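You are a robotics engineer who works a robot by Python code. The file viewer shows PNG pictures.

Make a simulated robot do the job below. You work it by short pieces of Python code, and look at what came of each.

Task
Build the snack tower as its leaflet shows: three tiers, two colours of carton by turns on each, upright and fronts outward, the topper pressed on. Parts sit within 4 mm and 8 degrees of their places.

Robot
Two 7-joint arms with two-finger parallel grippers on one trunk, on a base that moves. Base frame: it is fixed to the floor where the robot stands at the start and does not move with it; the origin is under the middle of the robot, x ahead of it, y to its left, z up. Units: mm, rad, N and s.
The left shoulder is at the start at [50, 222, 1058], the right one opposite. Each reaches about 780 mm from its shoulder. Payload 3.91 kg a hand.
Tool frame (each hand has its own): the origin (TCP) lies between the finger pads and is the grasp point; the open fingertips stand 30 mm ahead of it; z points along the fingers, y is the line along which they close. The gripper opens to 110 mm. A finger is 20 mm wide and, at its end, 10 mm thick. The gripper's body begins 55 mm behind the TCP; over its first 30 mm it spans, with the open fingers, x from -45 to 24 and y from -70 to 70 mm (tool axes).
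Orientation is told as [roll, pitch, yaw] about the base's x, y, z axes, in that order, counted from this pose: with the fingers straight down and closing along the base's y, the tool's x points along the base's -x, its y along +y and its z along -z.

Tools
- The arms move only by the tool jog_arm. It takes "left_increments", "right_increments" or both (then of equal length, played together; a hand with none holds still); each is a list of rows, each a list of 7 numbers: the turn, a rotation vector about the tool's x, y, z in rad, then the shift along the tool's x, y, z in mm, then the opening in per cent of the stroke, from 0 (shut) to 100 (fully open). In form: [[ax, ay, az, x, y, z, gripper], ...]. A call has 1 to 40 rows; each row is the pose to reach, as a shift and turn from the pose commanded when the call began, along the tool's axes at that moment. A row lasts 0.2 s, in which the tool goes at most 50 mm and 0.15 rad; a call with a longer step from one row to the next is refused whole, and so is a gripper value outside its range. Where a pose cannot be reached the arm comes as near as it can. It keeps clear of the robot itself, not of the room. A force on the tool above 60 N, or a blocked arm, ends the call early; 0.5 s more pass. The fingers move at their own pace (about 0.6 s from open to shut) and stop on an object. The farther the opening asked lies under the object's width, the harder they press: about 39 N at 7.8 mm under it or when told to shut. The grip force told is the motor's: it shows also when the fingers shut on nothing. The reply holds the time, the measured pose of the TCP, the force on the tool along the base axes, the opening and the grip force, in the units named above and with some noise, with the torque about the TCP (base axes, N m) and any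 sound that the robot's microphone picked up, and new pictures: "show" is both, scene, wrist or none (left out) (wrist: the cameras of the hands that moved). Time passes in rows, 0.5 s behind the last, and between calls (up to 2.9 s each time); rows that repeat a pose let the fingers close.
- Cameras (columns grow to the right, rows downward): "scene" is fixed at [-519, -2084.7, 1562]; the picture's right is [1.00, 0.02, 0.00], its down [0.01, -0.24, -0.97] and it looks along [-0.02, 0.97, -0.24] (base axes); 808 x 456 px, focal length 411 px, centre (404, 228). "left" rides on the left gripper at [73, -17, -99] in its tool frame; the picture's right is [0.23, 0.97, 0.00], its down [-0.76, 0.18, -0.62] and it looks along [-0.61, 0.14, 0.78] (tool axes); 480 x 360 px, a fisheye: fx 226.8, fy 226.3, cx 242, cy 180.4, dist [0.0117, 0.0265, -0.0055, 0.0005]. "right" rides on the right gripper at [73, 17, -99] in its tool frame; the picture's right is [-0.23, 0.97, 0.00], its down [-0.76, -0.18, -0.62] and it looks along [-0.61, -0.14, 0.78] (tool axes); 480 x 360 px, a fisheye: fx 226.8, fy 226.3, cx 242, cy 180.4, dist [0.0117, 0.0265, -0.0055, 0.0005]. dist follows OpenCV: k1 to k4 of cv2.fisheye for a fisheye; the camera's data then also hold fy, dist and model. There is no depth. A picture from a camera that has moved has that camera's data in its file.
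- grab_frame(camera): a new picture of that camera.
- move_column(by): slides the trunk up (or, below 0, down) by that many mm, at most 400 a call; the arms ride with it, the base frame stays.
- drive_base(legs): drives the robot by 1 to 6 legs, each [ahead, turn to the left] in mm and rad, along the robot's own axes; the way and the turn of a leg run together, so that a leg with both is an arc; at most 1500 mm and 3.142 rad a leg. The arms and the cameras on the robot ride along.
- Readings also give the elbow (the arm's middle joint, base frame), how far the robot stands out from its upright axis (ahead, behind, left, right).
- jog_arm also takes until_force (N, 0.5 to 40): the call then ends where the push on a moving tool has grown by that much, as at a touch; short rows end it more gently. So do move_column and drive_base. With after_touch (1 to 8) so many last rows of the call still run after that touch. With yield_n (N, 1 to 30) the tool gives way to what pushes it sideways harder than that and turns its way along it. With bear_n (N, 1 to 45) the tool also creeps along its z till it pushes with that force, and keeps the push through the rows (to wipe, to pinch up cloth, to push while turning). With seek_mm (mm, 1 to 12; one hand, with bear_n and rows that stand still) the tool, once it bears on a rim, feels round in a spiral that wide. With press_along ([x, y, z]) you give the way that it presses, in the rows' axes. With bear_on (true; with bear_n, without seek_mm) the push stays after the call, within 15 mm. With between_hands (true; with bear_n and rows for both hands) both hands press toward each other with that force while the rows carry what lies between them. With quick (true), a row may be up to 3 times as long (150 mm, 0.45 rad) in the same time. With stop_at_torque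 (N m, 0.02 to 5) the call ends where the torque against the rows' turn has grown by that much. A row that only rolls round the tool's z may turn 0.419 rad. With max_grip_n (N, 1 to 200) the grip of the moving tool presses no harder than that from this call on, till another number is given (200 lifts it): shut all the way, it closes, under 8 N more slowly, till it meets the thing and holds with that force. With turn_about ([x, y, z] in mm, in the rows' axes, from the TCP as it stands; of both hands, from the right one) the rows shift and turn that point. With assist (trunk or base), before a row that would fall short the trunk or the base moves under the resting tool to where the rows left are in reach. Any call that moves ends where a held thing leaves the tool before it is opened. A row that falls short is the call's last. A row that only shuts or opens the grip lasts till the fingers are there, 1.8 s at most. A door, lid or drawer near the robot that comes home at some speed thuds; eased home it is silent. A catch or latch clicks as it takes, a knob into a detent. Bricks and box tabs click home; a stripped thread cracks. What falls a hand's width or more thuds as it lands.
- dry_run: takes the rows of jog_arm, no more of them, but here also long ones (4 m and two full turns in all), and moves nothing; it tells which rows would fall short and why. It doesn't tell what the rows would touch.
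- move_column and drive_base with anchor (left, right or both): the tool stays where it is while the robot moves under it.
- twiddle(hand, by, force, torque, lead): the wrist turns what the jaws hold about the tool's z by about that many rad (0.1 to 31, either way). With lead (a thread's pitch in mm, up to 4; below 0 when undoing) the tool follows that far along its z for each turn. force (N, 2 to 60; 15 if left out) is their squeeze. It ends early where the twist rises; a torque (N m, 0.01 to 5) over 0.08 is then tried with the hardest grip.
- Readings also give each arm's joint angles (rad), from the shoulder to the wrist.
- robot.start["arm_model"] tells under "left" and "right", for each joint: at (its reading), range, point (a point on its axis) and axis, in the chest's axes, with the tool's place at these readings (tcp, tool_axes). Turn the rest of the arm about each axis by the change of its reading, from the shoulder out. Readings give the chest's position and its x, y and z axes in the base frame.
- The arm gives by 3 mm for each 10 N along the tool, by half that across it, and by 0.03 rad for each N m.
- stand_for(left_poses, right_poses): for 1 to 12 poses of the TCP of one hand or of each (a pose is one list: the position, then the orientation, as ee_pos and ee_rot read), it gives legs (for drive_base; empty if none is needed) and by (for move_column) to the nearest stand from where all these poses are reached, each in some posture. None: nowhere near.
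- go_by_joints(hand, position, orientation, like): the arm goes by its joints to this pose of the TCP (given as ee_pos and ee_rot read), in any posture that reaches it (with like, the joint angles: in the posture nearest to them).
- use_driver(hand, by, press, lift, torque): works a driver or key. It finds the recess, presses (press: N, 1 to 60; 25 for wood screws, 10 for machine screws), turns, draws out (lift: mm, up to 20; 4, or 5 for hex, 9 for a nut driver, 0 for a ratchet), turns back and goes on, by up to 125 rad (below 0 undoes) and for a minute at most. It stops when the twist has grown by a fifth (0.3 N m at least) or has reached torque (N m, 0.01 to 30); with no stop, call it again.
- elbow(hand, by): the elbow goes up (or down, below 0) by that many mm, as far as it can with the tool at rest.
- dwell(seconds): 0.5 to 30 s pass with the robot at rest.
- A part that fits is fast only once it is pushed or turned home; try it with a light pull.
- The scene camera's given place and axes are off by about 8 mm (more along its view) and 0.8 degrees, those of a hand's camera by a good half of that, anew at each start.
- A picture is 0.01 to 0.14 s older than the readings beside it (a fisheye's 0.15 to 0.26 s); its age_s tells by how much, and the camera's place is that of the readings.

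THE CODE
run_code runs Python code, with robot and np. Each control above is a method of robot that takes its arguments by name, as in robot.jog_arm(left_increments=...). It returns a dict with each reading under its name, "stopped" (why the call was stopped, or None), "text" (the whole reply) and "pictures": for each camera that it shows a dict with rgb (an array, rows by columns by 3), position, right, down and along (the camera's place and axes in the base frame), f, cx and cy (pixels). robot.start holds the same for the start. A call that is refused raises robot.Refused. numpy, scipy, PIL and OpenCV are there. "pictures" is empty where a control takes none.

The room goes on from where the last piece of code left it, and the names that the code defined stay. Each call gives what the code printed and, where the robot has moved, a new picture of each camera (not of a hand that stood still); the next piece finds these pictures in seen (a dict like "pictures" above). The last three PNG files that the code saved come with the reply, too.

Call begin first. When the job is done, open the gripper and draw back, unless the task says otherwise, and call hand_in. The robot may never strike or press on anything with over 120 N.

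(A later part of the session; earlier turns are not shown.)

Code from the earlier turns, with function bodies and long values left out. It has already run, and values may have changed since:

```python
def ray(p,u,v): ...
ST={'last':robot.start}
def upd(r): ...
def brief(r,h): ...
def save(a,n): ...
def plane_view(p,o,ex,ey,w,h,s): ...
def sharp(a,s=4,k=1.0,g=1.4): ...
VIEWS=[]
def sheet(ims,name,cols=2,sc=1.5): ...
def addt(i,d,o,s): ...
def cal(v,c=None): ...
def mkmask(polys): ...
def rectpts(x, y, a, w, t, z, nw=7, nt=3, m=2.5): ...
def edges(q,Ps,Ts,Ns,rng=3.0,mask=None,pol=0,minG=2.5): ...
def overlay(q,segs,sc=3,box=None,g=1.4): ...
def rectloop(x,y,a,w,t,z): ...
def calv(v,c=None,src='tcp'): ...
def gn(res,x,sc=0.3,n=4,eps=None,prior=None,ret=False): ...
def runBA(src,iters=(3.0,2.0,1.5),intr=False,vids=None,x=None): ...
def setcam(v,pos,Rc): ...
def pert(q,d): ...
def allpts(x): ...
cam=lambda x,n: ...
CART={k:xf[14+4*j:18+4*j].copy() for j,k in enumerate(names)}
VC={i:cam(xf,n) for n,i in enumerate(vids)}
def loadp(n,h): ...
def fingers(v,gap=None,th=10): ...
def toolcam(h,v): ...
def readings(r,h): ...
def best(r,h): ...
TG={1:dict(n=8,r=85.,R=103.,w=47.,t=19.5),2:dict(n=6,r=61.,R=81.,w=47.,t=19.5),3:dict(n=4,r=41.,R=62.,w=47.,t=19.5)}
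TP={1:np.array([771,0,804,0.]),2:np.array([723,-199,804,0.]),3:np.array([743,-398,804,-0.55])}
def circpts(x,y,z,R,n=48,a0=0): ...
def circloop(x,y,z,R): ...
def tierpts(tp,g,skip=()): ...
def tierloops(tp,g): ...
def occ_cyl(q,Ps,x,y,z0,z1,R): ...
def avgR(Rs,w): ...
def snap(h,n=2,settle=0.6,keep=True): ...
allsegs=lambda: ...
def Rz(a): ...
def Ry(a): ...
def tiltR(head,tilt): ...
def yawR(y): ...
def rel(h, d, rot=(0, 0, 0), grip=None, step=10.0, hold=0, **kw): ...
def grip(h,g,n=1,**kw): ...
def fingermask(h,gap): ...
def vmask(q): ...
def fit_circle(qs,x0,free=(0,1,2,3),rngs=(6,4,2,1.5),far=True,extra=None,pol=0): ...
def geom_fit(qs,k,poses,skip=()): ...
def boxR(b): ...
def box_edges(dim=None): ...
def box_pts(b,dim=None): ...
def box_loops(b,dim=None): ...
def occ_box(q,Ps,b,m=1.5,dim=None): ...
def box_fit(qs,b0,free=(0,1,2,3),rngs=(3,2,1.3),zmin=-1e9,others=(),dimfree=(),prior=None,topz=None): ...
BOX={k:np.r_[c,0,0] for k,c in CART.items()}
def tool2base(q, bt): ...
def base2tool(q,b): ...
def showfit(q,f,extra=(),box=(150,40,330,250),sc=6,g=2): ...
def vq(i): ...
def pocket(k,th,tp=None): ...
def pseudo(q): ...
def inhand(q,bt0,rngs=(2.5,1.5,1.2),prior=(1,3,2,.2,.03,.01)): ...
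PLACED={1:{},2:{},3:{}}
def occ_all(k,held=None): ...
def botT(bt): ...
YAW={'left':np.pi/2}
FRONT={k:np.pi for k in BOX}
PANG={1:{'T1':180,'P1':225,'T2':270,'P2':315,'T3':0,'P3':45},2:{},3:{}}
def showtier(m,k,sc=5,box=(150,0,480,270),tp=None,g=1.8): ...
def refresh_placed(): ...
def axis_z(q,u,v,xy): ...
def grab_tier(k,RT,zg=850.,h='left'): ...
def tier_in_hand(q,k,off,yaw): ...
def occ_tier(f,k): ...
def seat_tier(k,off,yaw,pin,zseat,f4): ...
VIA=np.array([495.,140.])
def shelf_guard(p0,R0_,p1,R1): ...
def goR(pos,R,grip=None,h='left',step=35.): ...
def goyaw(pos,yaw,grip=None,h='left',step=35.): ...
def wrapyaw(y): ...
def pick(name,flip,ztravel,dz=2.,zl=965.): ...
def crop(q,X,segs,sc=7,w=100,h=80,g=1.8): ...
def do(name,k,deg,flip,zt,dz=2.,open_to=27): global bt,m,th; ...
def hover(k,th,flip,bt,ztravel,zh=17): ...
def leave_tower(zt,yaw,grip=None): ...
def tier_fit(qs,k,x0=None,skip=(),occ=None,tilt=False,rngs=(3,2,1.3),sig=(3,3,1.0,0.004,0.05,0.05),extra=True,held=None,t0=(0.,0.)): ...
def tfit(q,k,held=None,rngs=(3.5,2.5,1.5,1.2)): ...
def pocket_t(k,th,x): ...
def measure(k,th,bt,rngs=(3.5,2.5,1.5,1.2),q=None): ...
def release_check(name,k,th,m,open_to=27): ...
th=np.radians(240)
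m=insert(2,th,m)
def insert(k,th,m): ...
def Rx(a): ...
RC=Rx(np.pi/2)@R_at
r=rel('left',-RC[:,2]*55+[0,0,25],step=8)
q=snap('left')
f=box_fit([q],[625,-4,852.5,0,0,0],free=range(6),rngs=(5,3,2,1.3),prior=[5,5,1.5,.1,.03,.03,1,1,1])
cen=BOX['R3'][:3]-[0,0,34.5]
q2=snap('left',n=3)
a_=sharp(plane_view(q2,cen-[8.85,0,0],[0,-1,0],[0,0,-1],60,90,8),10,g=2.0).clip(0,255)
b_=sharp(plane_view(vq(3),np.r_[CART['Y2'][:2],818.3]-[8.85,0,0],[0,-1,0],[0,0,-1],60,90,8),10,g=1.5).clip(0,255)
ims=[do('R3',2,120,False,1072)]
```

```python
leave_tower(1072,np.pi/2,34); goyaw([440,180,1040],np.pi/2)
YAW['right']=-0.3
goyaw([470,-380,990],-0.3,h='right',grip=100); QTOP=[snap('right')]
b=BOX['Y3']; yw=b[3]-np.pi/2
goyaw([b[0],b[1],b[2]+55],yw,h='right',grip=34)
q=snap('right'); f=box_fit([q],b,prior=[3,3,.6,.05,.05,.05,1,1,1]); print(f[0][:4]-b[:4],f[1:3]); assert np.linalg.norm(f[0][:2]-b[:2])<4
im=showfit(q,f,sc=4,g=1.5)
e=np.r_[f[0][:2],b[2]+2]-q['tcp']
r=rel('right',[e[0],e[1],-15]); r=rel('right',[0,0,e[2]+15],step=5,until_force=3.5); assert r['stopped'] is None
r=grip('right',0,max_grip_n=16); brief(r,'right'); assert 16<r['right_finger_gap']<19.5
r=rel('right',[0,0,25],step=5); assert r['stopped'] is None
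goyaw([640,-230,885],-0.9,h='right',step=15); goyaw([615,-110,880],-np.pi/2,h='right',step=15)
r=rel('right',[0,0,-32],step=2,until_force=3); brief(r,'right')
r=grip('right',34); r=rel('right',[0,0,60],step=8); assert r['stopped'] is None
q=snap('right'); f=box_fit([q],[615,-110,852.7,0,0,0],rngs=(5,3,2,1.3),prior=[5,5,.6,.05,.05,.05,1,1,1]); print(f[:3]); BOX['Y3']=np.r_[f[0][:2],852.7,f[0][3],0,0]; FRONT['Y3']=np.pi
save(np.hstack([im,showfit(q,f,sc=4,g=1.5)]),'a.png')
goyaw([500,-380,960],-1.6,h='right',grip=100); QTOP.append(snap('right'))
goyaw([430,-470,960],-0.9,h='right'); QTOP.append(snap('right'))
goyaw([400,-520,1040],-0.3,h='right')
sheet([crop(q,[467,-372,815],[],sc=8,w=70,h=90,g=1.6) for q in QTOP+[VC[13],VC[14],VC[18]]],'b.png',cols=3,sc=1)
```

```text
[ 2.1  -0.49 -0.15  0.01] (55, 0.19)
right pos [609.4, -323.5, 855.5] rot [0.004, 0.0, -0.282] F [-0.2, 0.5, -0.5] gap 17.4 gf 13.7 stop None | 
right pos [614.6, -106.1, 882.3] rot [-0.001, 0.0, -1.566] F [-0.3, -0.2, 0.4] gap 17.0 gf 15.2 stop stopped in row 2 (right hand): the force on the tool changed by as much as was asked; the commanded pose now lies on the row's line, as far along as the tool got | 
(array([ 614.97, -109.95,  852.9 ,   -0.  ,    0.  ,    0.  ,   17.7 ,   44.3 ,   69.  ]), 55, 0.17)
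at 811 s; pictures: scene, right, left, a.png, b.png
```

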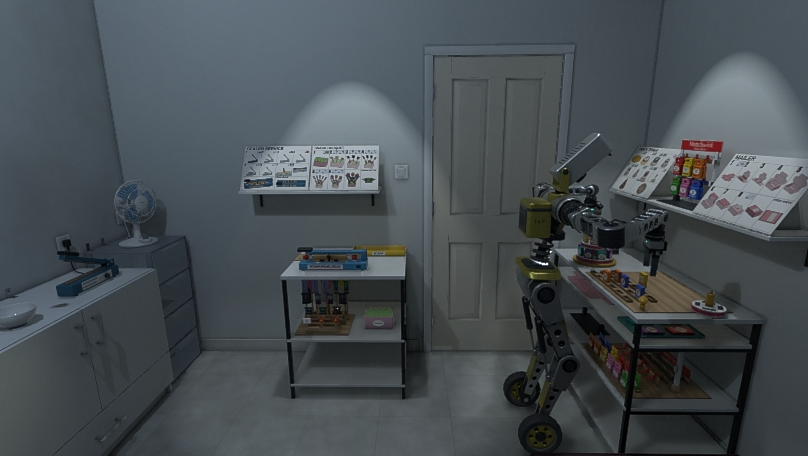

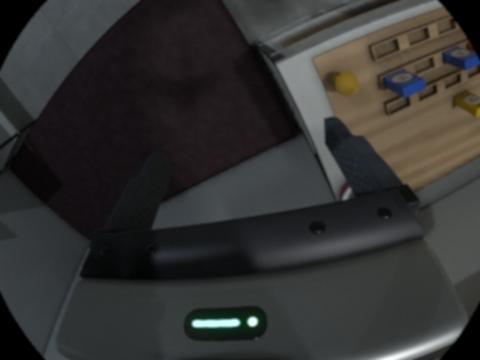

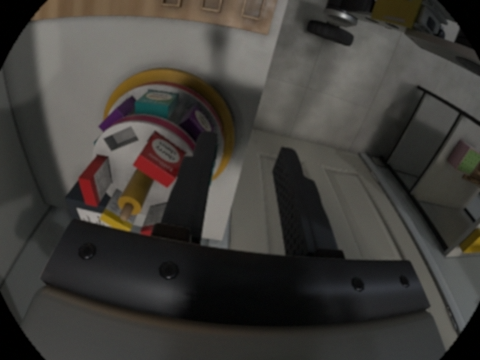

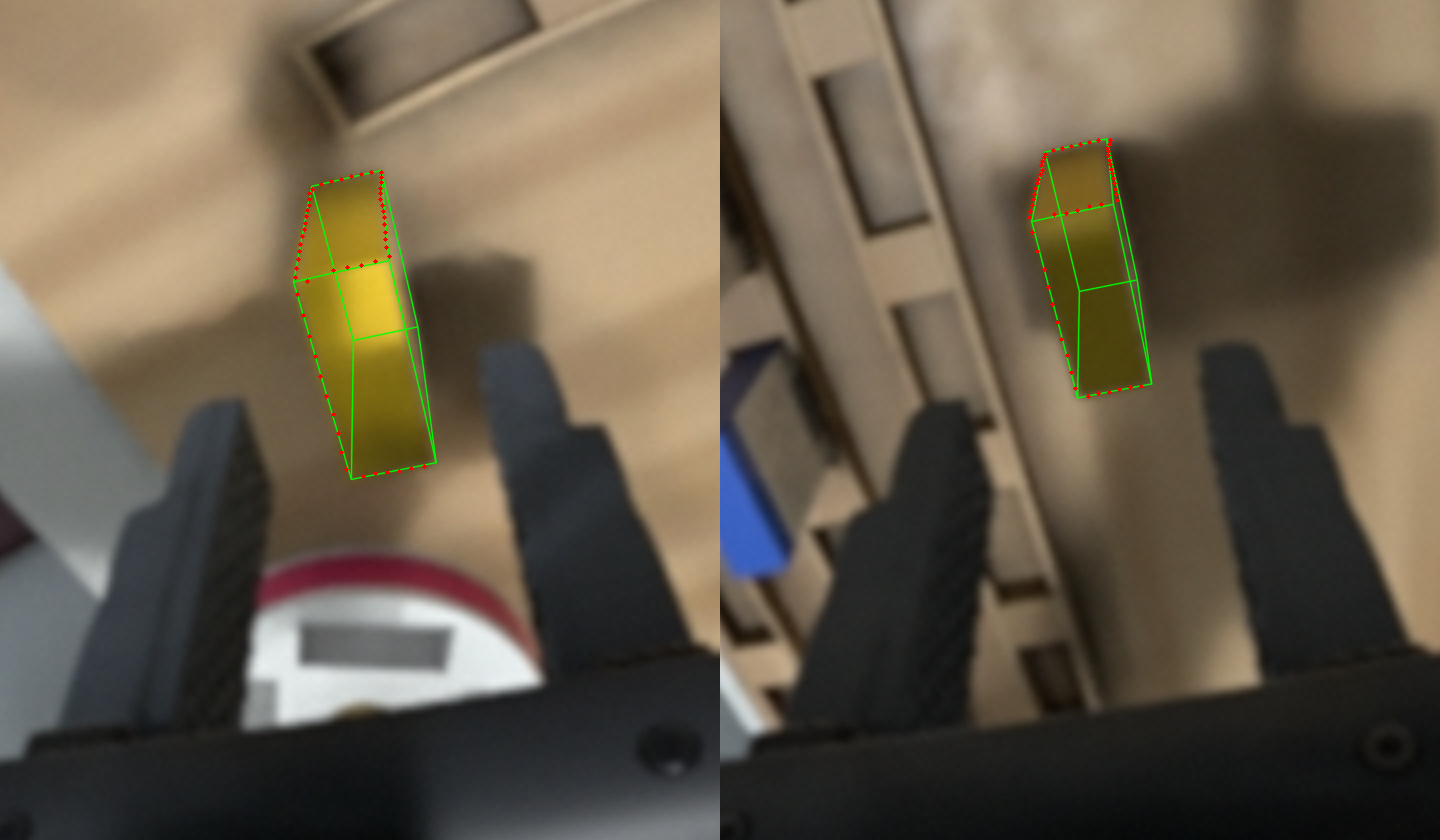

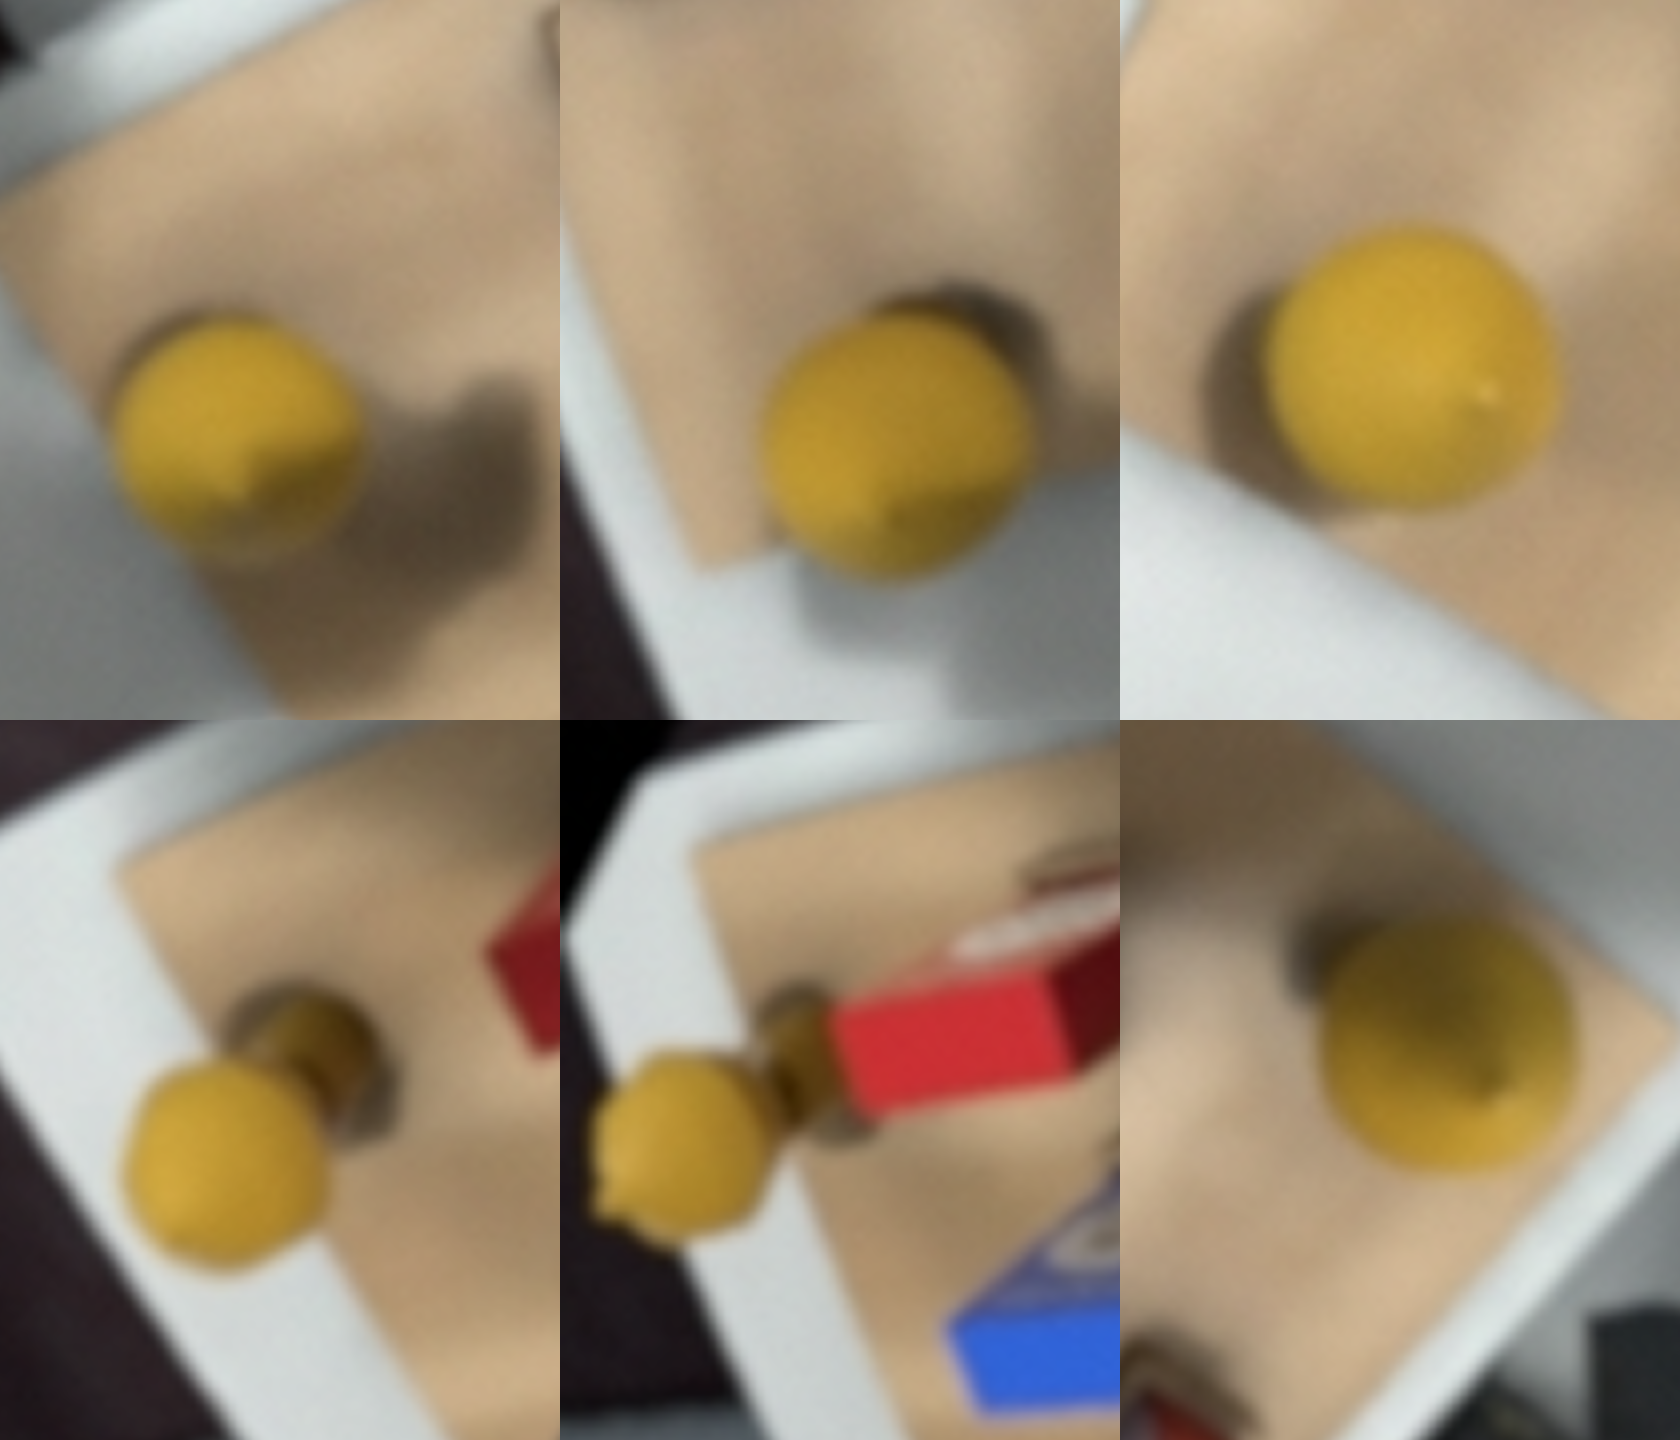

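```python
goyaw([*VIA,1035],np.pi/2)
ims=[do('Y3',2,300,False,1072)]; sheet(ims,'a.png',sc=1,cols=1)
```

```text
Y3 seen [-0.05  0.6   0.15  0.  ] (50, 0.11)
 in hand [-0.23  0.36  3.14] [ 0.91  0.24 72.13] (30, 0.27) expected z 2.5
 err [  -0.31   -0.87 -101.71] yaw -1 | tier [548.87 306.79 900.25] [-7. -0. -1.] 106 0.12 F [0.04, -0.06, -0.24]
 bottoms [array([ 0.91,  0.24, 72.13]), array([ 1.18,  0.33, 72.95]), array([ 1.28,  0.29, 73.74])]
 err [  0.14   0.3  -15.43] yaw 3 | tier [549.13 305.9  900.27] [-3. -8. -0.] 93 0.13 F [0.14, 0.26, -0.09]
 err [-0.13  0.12 -2.64] yaw 0 | tier [549.17 305.43 899.8 ] [-6. -7.  1.] 90 0.13 F [-0.02, -0.05, -0.37]
 err [-0.25  0.52 16.34] yaw -6 | tier [549.4  306.47 899.32] [-12.  18.  24.] 78 0.13 F [0.03, 0.05, 1.71]
Traceback (most recent call last):
  File "code81", line 3, in <module>
    ims=[do('Y3',2,300,False,1072)]; sheet(ims,'a.png',sc=1,cols=1)
         ~~^^^^^^^^^^^^^^^^^^^^^^^
  File "code69", line 7, in do
    assert m['e'][2]>18, 'not down'
           ^^^^^^^^^^^^
AssertionError: not down
at 840 s; pictures: scene, left
```

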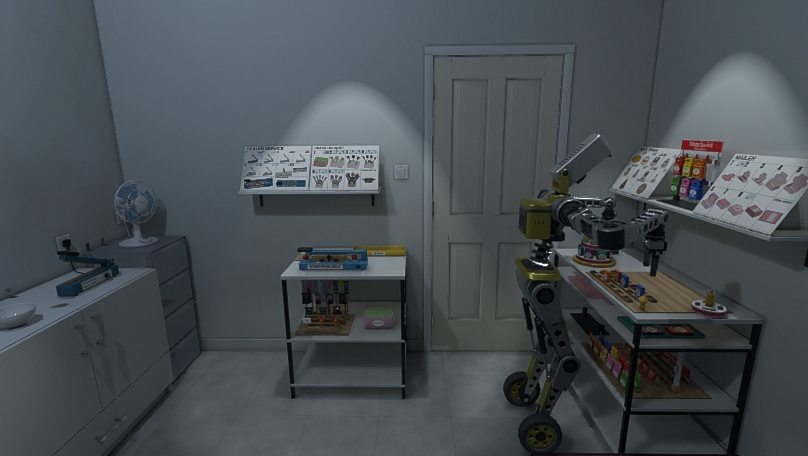

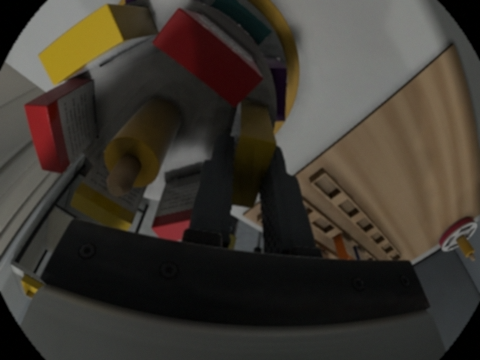

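```python
ims=[release_check('Y3',2,th,m)]
RT=tiltR(0.0,0.48); zt=RT[:,2]
goyaw([560,280,1050],np.pi)
goR([540,307,1050],RT,grip=50); qa=snap('left')
goR([545,307,1035],RT); qb=snap('left')
fs=[tfit(q_,2) for q_ in (qa,qb)]
for f_ in fs: print(f_[0][:3],f_[0][3:]*1000,f_[1:3])
for q_,f_ in zip((qa,qb),fs): print(fit_circle([q_],[*f_[0][:2],f_[0][2]+53.5,15],free=(0,1),rngs=(2,1.3),far=False))
PIN2=np.mean([f_[0] for f_ in fs],0)
for n_,a in PANG[2].items():
    pk,Rt=pocket_t(2,np.radians(a),fs[0][0]); b0=np.r_[pk[:3]+Rt[:,2]*48.7,pk[3],0,0]
    f=box_fit([qa,qb],b0,zmin=905,others=[b for nn,b in PLACED[2].items() if nn!=n_]); print(n_,f[0][:4]-b0[:4],f[1:3])
ims.append(overlay(qb,[circloop(*PIN2[:2],PIN2[2]+53.5,15)]+[rectloop(c[0],c[1],c[3],44.6,17.7,c[2]) for c in PLACED[2].values()],sc=2,box=(0,0,480,260))); sheet(ims,'a.png',sc=1)
```

```text
placed Y3 off [-0.6  -1.06 -1.45] yaw 1 (47, 0.08) tier [548.13 306.14 900.62] [-14.  -7.  -0.] (103, 0.15)
[549.46 307.11 899.4 ] [-16.06   2.96  -3.42] (96, 0.09)
[548.87 307.85 900.69] [-15.47   1.23  -2.01] (94, 0.12)
(array([549.27, 306.95, 952.9 ,  15.  ]), 120, np.float64(0.17997513764674167))
(array([548.75, 307.75, 954.19,  15.  ]), 115, np.float64(0.22548359131469614))
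R2 [-1.16  1.45  3.39  0.01] (86, 0.25)
Y2 [ 0.58  0.69 -1.4   0.01] (63, 0.41)
R1 [-1.87 -0.74 -3.36 -0.01] (50, 0.14)
Y1 [ 0.27  0.82  3.16 -0.  ] (90, 0.26)
numpy/_core/fromnumeric.py:3860: RuntimeWarning: Mean of empty slice.
  return _methods._mean(a, axis=axis, dtype=dtype,
numpy/_core/_methods.py:144: RuntimeWarning: invalid value encountered in scalar divide
  ret = ret.dtype.type(ret / rcount)
R3 [0. 0. 0. 0.] (0, nan)
Y3 [ 0.4  -1.07 -2.11 -0.01] (54, 0.25)
at 848 s; pictures: scene, left, a.png
```

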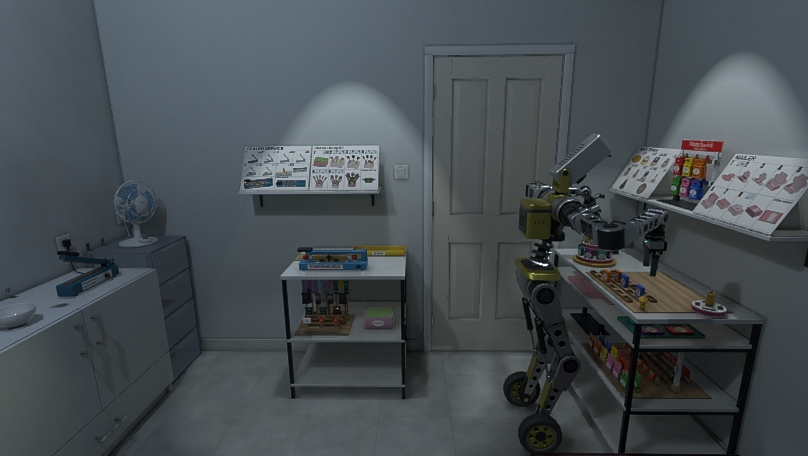

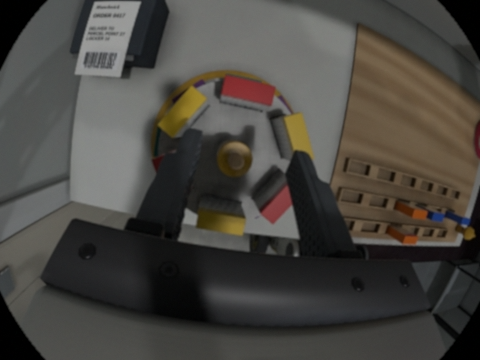

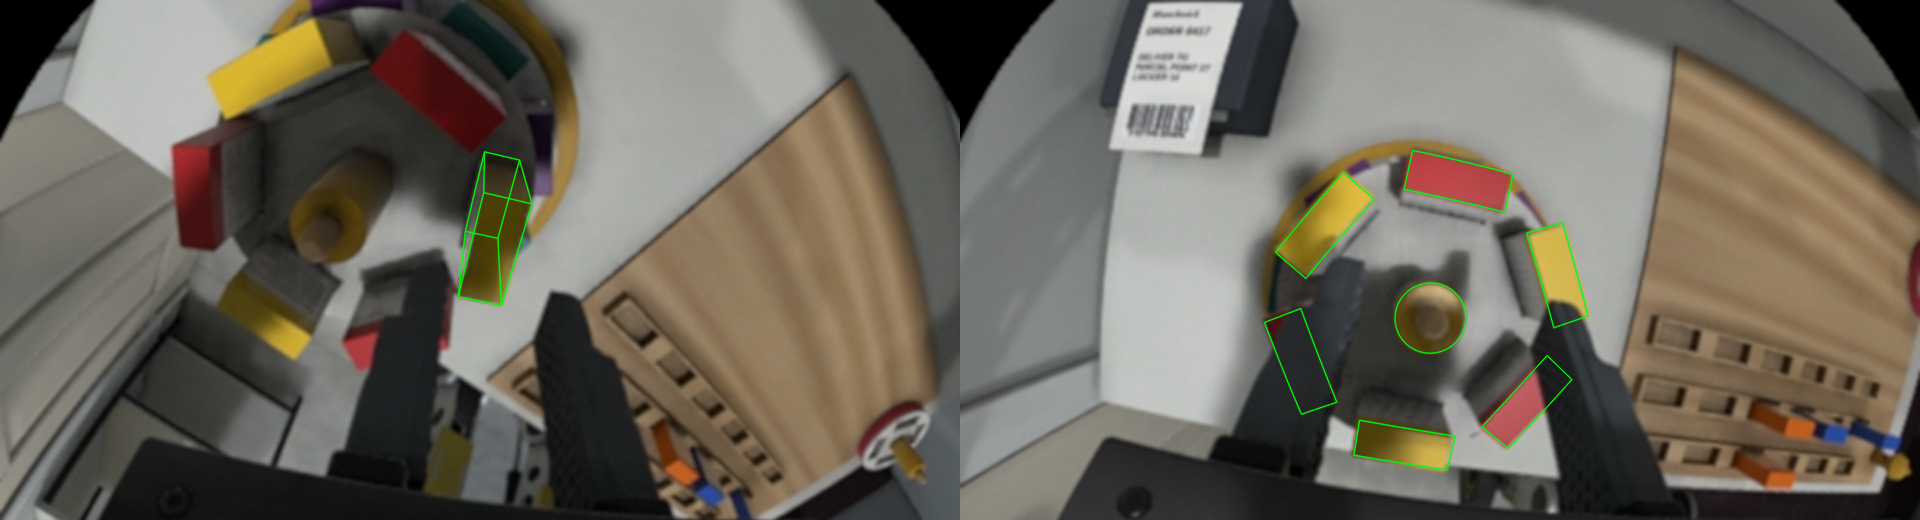

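```python
goR([470,200,1050],tiltR(0,0.2))
goyaw([480,-420,1000],-1.7,h='right'); goyaw([560,-400,985],-3.2,h='right',grip=50)
RT3=tiltR(-0.1,0.48); z3=RT3[:,2]; g3=np.r_[TP[3][:2],850.]
goR(g3-z3*55+[0,0,35],RT3,h='right')
q=snap('right'); ft=tier_fit([q],3,sig=(5,5,2,.05,.05,.05),rngs=(4,3,2,1.3)); print(ft[:3]); TP[3]=ft[0][:4].copy()
x,md=geom_fit([q],3,[np.r_[TP[3],0,0]]); print(x,md)
save(overlay(q,tierloops(ft[0],TG[3]),sc=4,box=(100,0,400,240),g=1.6),'a.png')
```

```text
(array([ 745.2 , -396.39,  807.71,   -0.58,    0.  ,    0.  ]), 138, 0.1)
[  46.46   19.44   60.39  745.2  -396.36  807.57   -0.58   -0.     -0.  ] 0.07767965461303061
at 857 s; pictures: scene, right, left, a.png
```

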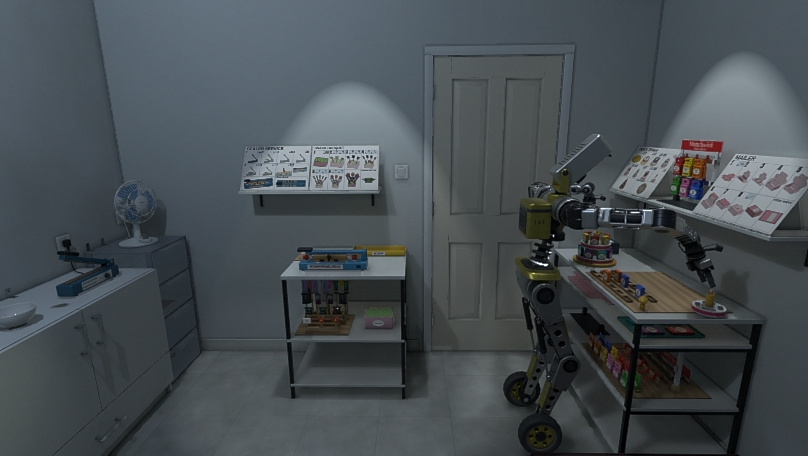

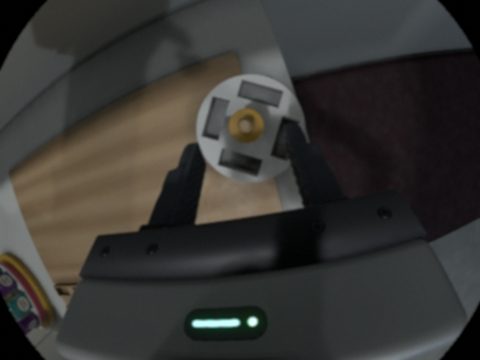

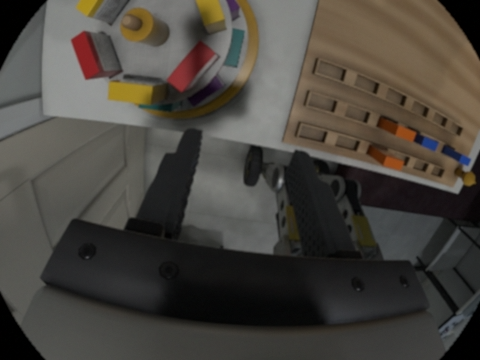

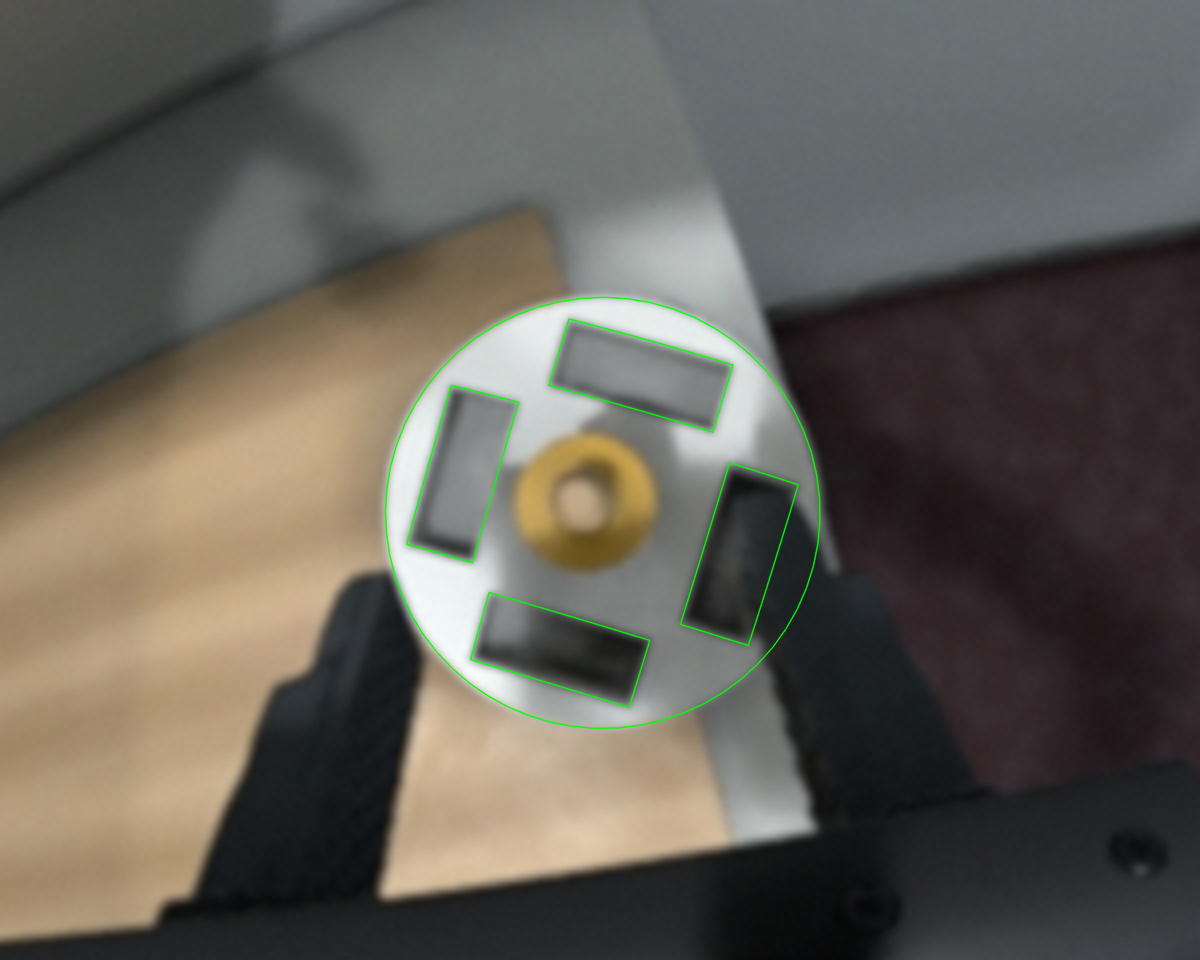

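```python
TG[3].update(w=46.5,t=19.6,R=60.4)
def zbest(h):
    b_=best(ST['last'],h); return (b_[0][2]+b_[2][2])/2
def set_down(h,zexp,F=4.):
    for i in range(4):
        r=rel(h,[0,0,zexp-4-zbest(h)],step=2,until_force=F); z=zbest(h); print(' down to',round(z,1),'expected',round(zexp,1),r['stopped'] is not None)
        if z<zexp+2: return r
    raise RuntimeError('not down')
off3,yw3=grab_tier(3,RT3,h='right'); zg=807.5-off3[2]
RT4=tiltR(-0.1-yw3,0.48)
goR([690,-190,zg+22],RT4,h='right',step=15)
set_down('right',zg)
r=grip('right',50); r=rel('right',-RT4[:,2]*25+[0,0,50],step=10); assert r['stopped'] is None
q=snap('right'); ft=tier_fit([q],3,x0=[690,-190,807.5,0],sig=(5,5,2,.05,.05,.05),rngs=(5,3,2,1.3)); print(ft[:3]); TP[3]=ft[0][:4].copy()
goR([600,-300,985],tiltR(0.3,0.2),h='right'); YAW['right']=0.3-np.pi
goyaw([480,-420,1000],-1.5,h='right',grip=100); goyaw([400,-520,1060],-0.3,h='right')
```

```text
right pos [736.9, -395.7, 886.7] rot [-0.004, 0.481, 3.037] F [0.3, 0.0, 0.0] gap 55.3 gf 0.0 stop None | 
(array([ 745.58, -396.25,  807.86,   -0.57,    0.  ,    0.  ]), 115, 0.08) [  9.73  -2.34 -35.98]
right pos [746.9, -399.8, 850.4] rot [-0.003, 0.479, 3.039] F [0.1, 0.7, -0.2] gap 55.3 gf 0.0 stop None | 
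right pos [746.8, -399.6, 850.5] rot [-0.003, 0.479, 3.037] F [0.0, -0.4, 0.9] gap 28.9 gf 39.3 stop None | 
(array([ 746.16, -397.35,  823.06,   -0.58,    0.  ,    0.01]), 67, 0.1) [-0.1, -0.37, -0.46] off [ -0.28   0.2  -41.6 ] [-575.03    2.85   14.59]
 down to 850.1 expected 849.1 True
(array([ 688.52, -190.22,  807.75,    0.  ,    0.  ,    0.  ]), 122, 0.1)
at 880 s; pictures: scene, right
```

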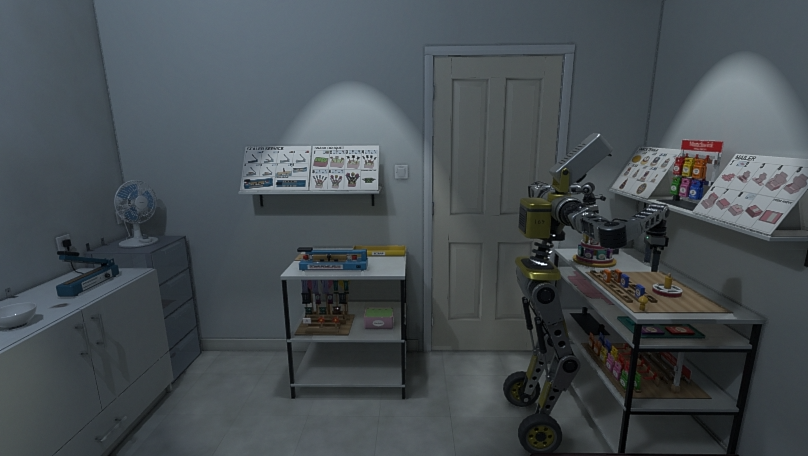

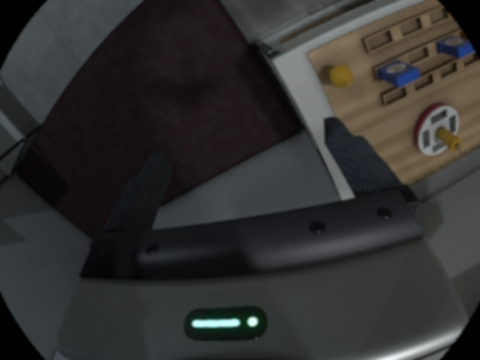

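```python
goR([590,-20,990],RT,grip=50)
g3=np.r_[TP[3][:2],850.]; goR(g3-zt*55+[0,0,35],RT)
q=snap('left'); ft=tier_fit([q],3,sig=(5,5,2,.05,.05,.05)); print(ft[:3]); TP[3]=ft[0][:4].copy()
off3,yw3=grab_tier(3,RT)
goR([680,-180,950],RT,step=15)
goR([560,120,1072],RT,step=20)
pin=np.array([549.1,307.4,0,0.0])
goR([pin[0]-off3[0],pin[1]-off3[1],1072],RT,step=20)
q=snap('left'); f4=tier_in_hand(q,3,off3,yw3); print(f4[:3],'off',f4[0][:3]-q['tcp'],f4[0][3:]*1000)
q,f4=seat_tier(3,off3,yw3,pin,980.,f4)
save(overlay(q,tierloops(f4[0],TG[3])+[rectloop(c[0],c[1],c[3],44.6,17.7,c[2]) for c in PLACED[2].values()],sc=3,box=(0,0,480,270),g=1.6),'a.png')
```

```text
(array([ 689.27, -191.66,  807.58,    0.01,    0.  ,    0.  ]), 141, 0.08)
left pos [681.8, -194.1, 884.8] rot [0.006, 0.478, -3.14] F [-0.8, -0.5, 0.8] gap 55.2 gf 0.0 stop None | 
(array([ 689.5 , -190.68,  807.26,    0.01,    0.  ,    0.  ]), 120, 0.1) [  7.9    2.5  -34.53]
left pos [688.4, -191.1, 853.1] rot [-0.004, 0.479, 3.139] F [0.4, 0.7, 0.6] gap 55.2 gf 0.1 stop None | 
left pos [688.4, -191.2, 853.0] rot [-0.009, 0.477, 3.135] F [0.6, 0.1, 0.3] gap 28.9 gf 39.3 stop None | 
(array([ 687.91, -191.34,  822.69,    0.01,   -0.01,   -0.  ]), 74, 0.1) [0.05, -0.26, -0.09] off [  1.06  -0.01 -44.11] [  5.46 -11.62  -0.71]
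(array([ 547.5 ,  307.61, 1027.38,    0.02,   -0.  ,   -0.  ]), 76, 0.11) off [  1.07  -0.02 -43.82] [17.1  -1.3  -2.46]
[ 549.1   307.63 1008.6 ] [-0.23 -2.37 -2.6 ] [ 0.   -0.23]
left pos [549.1, 306.4, 1022.8] rot [-0.004, 0.481, 3.129] F [0.6, 0.8, -0.3] gap 28.8 gf 38.6 stop stopped in row 22 (left hand): the force on the tool changed by as much as was asked; the commanded pose now lies on the row's line, as far along as the tool got | 
[549.21 305.98 978.99] [-0.99  1.06 -1.38] above seat -1.0061387205821575 [0.09, 0.39, -0.19]
at 908 s; pictures: scene, left, a.png
```

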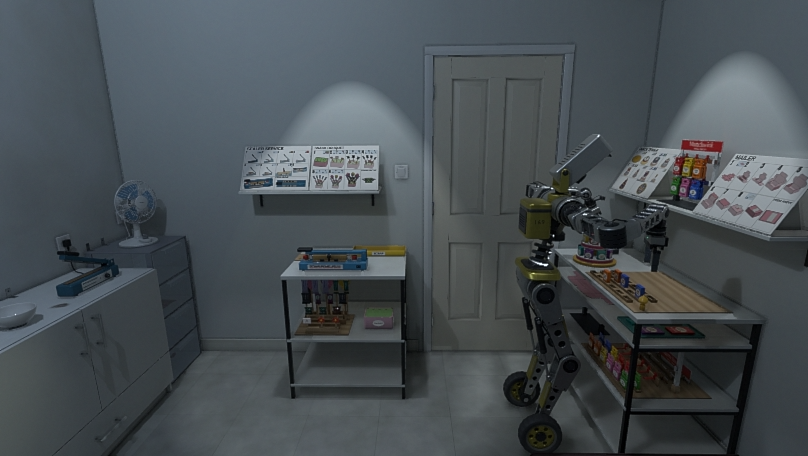

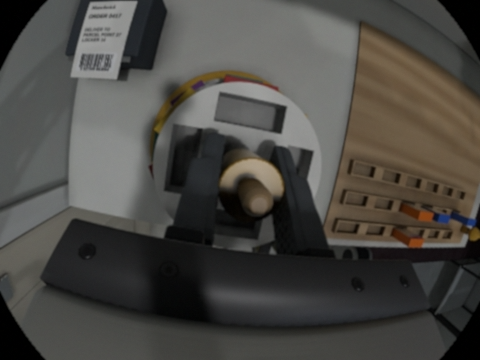

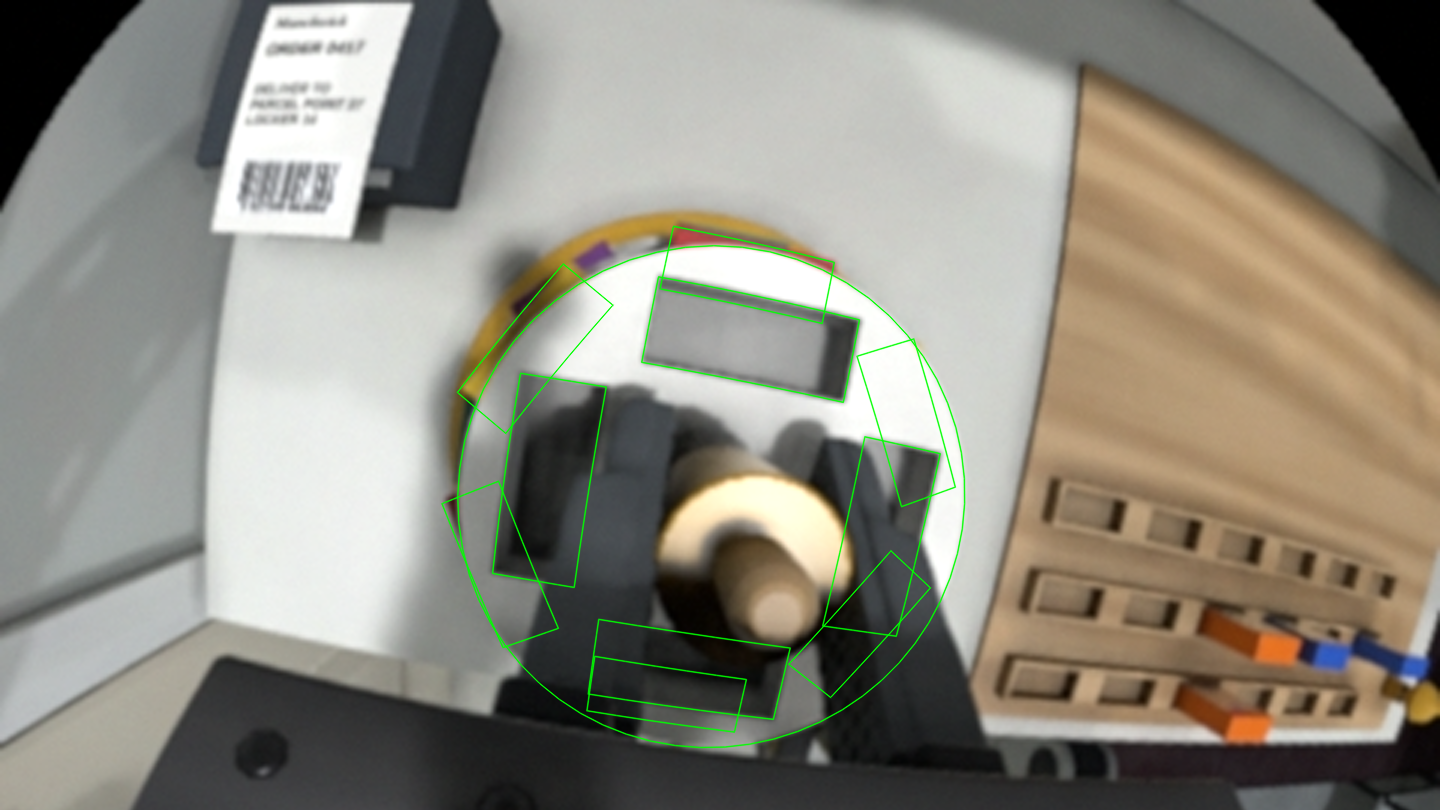

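```python
r=rel('left',[0,0,-3],hold=3); print(r['left_ee_pos'],r['left_mean force'])
r=rel('left',[0,0,2.5],hold=3); print(r['left_ee_pos'],r['left_mean force'])
r=grip('left',50); r=rel('left',-zt*25+[0,0,50],step=12); brief(r,'left')
TP[3]=np.array([549.1,306.8,979.6,0.]); Q3=[snap('left')]
YAW['left']=np.pi
goyaw([545,305,1100],2.6); Q3.append(snap('left'))
goyaw([545,305,1100],1.3); Q3.append(snap('left'))
fs=[tier_fit([q],3,sig=(5,5,2,.05,.05,.05),tilt=True) for q in Q3]
for f_ in fs: print(f_[0][:3],f_[0][3:]*1000,f_[1:3])
TP[3]=np.mean([f_[0][:4] for f_ in fs],0)
sheet([overlay(q,tierloops(TP[3],TG[3]),sc=2,box=(0,0,480,260),g=1.3) for q in Q3],'a.png',sc=1)
tc=toolcam('left',VIEWS[2])
for n_,(u,v) in dict(tip_out=(335,492),step_in=(312,603),step_out=(276,604),up=(232,760),up2=(203,935),r_tip=(655,545),r_stepin=(687,668),r_stepout=(733,688),r_up=(770,820)).items():
    o_,d=ray(tc,150+(u+.5)/5-.5,40+(v+.5)/5-.5); print(n_,o_+d*(10-o_[0])/d[0],o_+d*(-10-o_[0])/d[0])
```

```text
[549.1, 305.9, 1022.8] [-1.12, 1.37, 5.13]
[549.0, 306.2, 1022.8] [-0.23, 0.7, 0.51]
left pos [536.3, 307.2, 1095.3] rot [-0.004, 0.48, 3.129] F [-0.4, 0.1, -0.4] gap 54.8 gf 0.1 stop None | 
[549.59 306.41 979.99] [-0.92  8.13 -5.53] (126, 0.11)
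[548.61 306.67 979.58] [-3.72 -0.9  -7.89] (141, 0.12)
[548.97 306.94 979.23] [-6.54 -8.97 -1.83] (124, 0.1)
tip_out [ 10.   -18.95  24.78] [-10.   -19.05  60.98]
step_in [ 10.   -19.1    2.77] [-10.   -19.25  31.73]
step_out [ 10.   -22.39   1.57] [-10.   -23.62  30.13]
up [ 10.   -23.05 -20.33] [-10.   -24.51   1.03]
up2 [ 10.   -22.47 -37.8 ] [-10.   -23.73 -22.2 ]
r_tip [10.   18.41 27.43] [-10.    30.62  64.51]
r_stepin [10.   18.33  3.66] [-10.    30.51  32.91]
r_stepout [10.   22.98  1.76] [-10.    36.69  30.38]
r_up [ 10.    22.86 -16.9 ] [-10.    36.53   5.59]
at 918 s; pictures: scene, left, a.png
```

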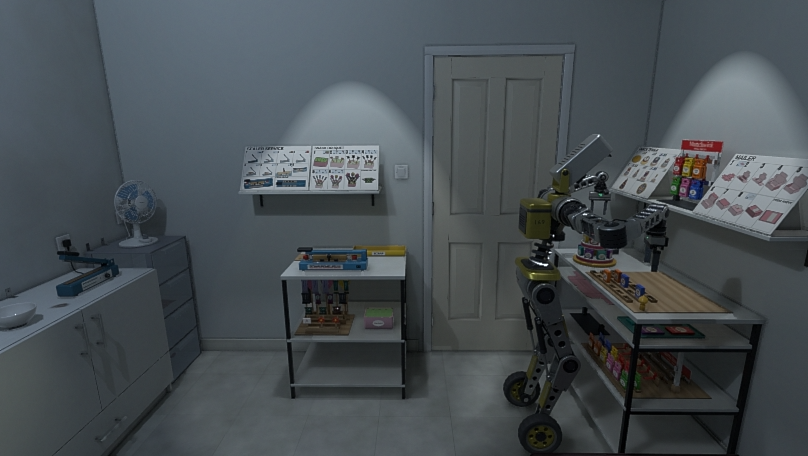

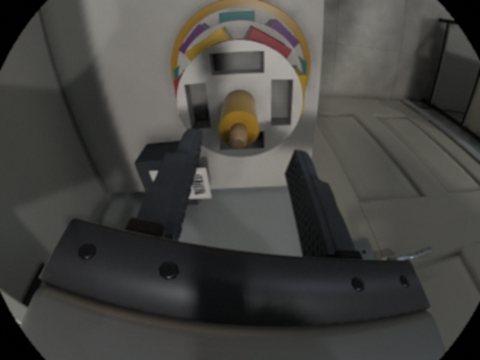

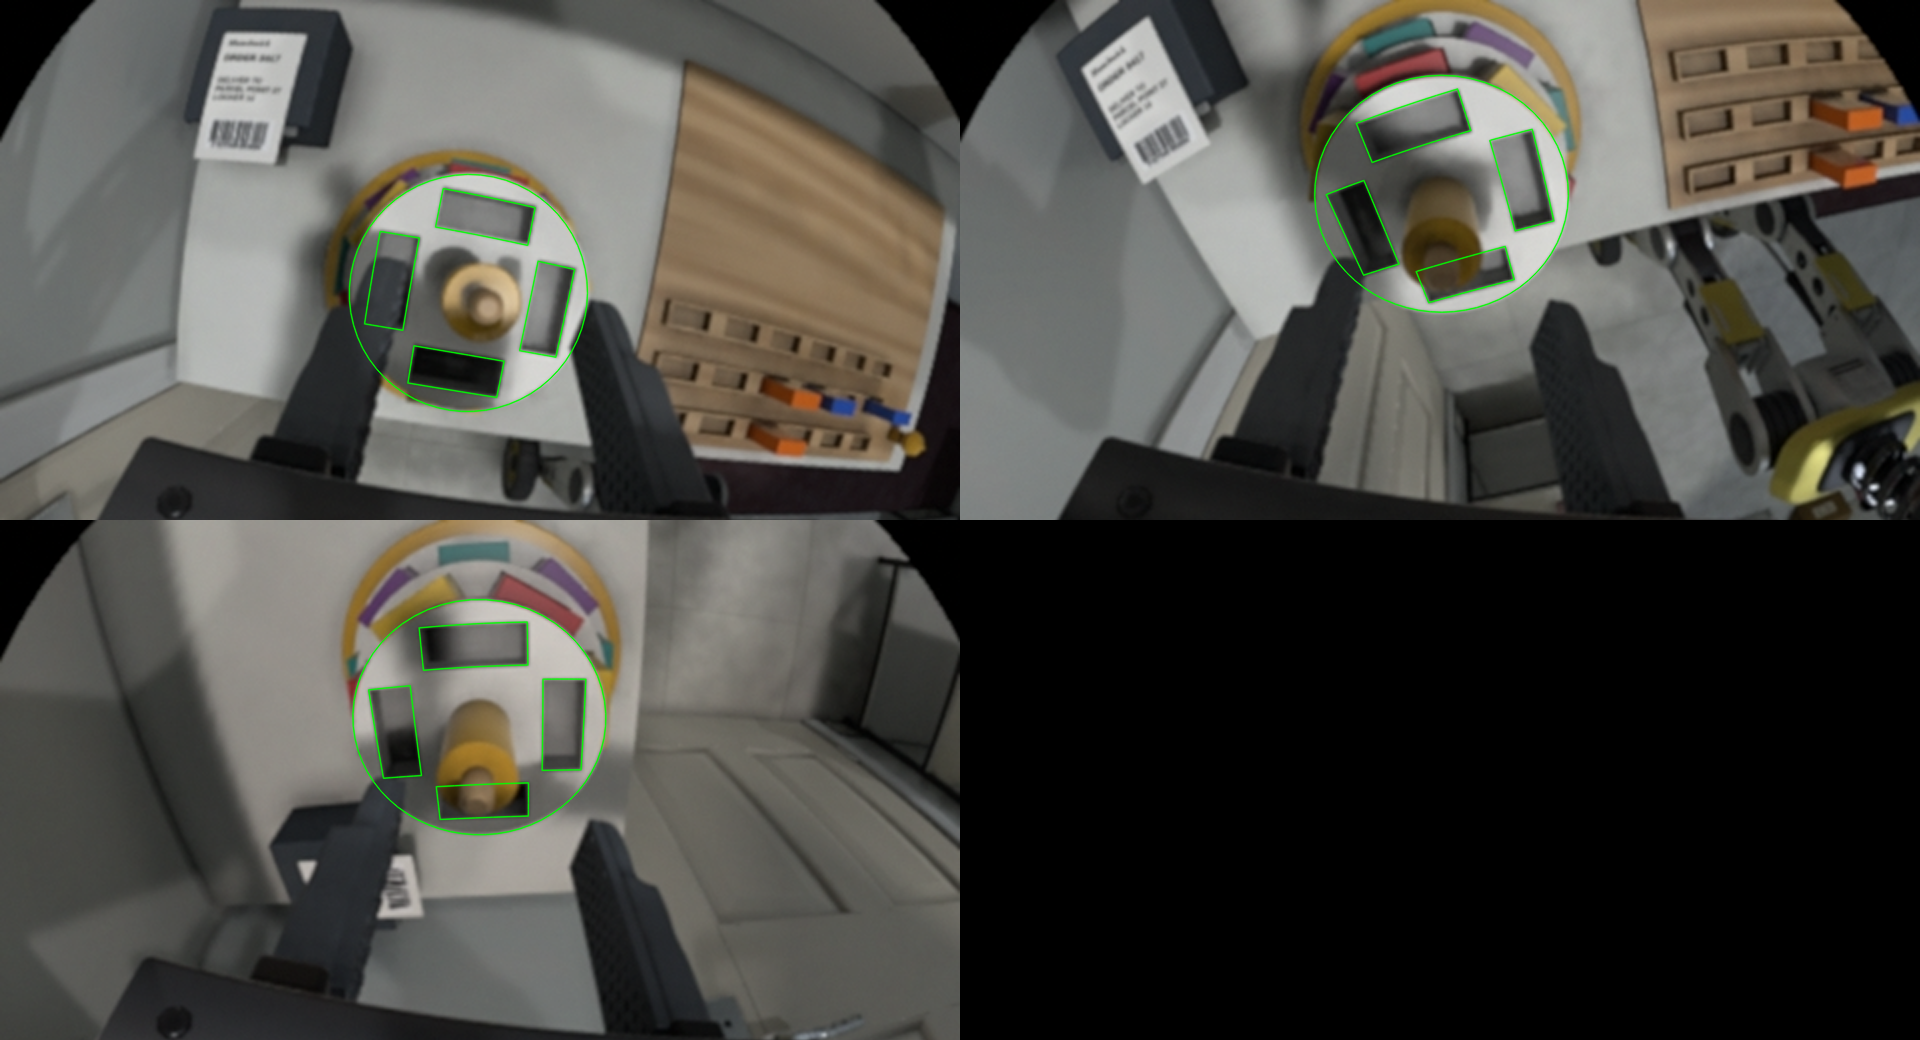

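```python
print(ST['last']['trunk travel left (down, up)'])
r=upd(robot.move_column(by=40)); print(r['chest position'],r['left_ee_pos'],r['right_ee_pos'],r['trunk travel left (down, up)'])
TP[2][3]=-0.014; refresh_placed()
def release_check(name,k,th,m,open_to=27):
    r=grip('left',open_to,n=2); print(' opened',r['left_finger_gap'],r['left_contact_force'])
    r=rel('left',[0,0,30],step=4,until_force=5); assert r['stopped'] is None
    r=rel('left',[0,0,30],step=15)
    PANG[k][name]=round(np.degrees(th)); refresh_placed(); BOX.pop(name,None)
    q=snap('left'); ft=tfit(q,k,rngs=(5,3.5,2.5,1.5,1.2)); pk,Rt=pocket_t(k,th,ft[0]); b0=np.r_[pk[:3]+Rt[:,2]*48.7,pk[3],ft[0][4:6]]
    f=box_fit([q],b0,zmin=pk[2]+3,others=[b for kk in PLACED for n_,b in PLACED[kk].items() if n_!=name])
    print(' placed',name,'off',f[0][:3]-b0[:3],'yaw %.0f'%((f[0][3]-pk[3])*1000),f[1:3],'tier',ft[0][:3],np.round(ft[0][3:]*1000),ft[1:3])
    TP[k][3]=ft[0][3]
    return overlay(q,box_loops(f[0][:6]),sc=2,box=(0,0,480,260),g=1.4)
th=np.pi; bt=pick('B1',False,1152,dz=12.); m=hover(3,th,False,bt,1152); m=insert(3,th,m)
save(showtier(m,3,sc=5,box=(100,0,380,250)),'a.png')
```

```text
[-442.0, 40.0]
[110.7, -159.1, 1240.8] [543.5, 305.7, 1138.9] [401.5, -521.0, 1099.3] [-482.0, 0.0]
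B1 seen [ 0.35 -0.63 -0.07 -0.02] (50, 0.15)
 in hand [-2.38  0.11 13.55] [-2.64 -0.04 82.55] (36, 0.14) expected z 12.7
 err [  0.92  -1.11 -89.88] yaw 2 | tier [547.56 307.08 980.04] [-5. -7.  2.] 126 0.11 F [0.26, -0.06, -0.36]
 bottoms [array([-2.64, -0.04, 82.55]), array([-3.07,  0.02, 82.65]), array([-2.69, -0.17, 82.48])]
 err [ -0.51   1.45 -17.93] yaw 2 | tier [548.12 306.91 979.17] [-3.  4.  3.] 96 0.14 F [-0.33, 0.29, -0.4]
 err [-1.38  0.34 -2.71] yaw 1 | tier [548.77 306.51 980.14] [-5.  6.  6.] 95 0.14 F [-0.23, 0.21, 0.13]
 err [-0.33 -0.72 -2.94] yaw 1 | tier [548.79 305.99 979.29] [-5.  5.  4.] 93 0.15 F [0.01, 0.12, 0.01]
 err [-0.39  0.29 -2.67] yaw 2 | tier [548.15 306.66 979.68] [-5.  6.  5.] 91 0.15 F [0.2, -0.28, -0.4]
 err [ 0.54  0.53 19.13] yaw -4 | tier [547.98 306.67 979.29] [-10.   9.  -1.] 80 0.16 F [0.13, 0.23, -0.15]
at 949 s; pictures: scene, right, left, a.png
```

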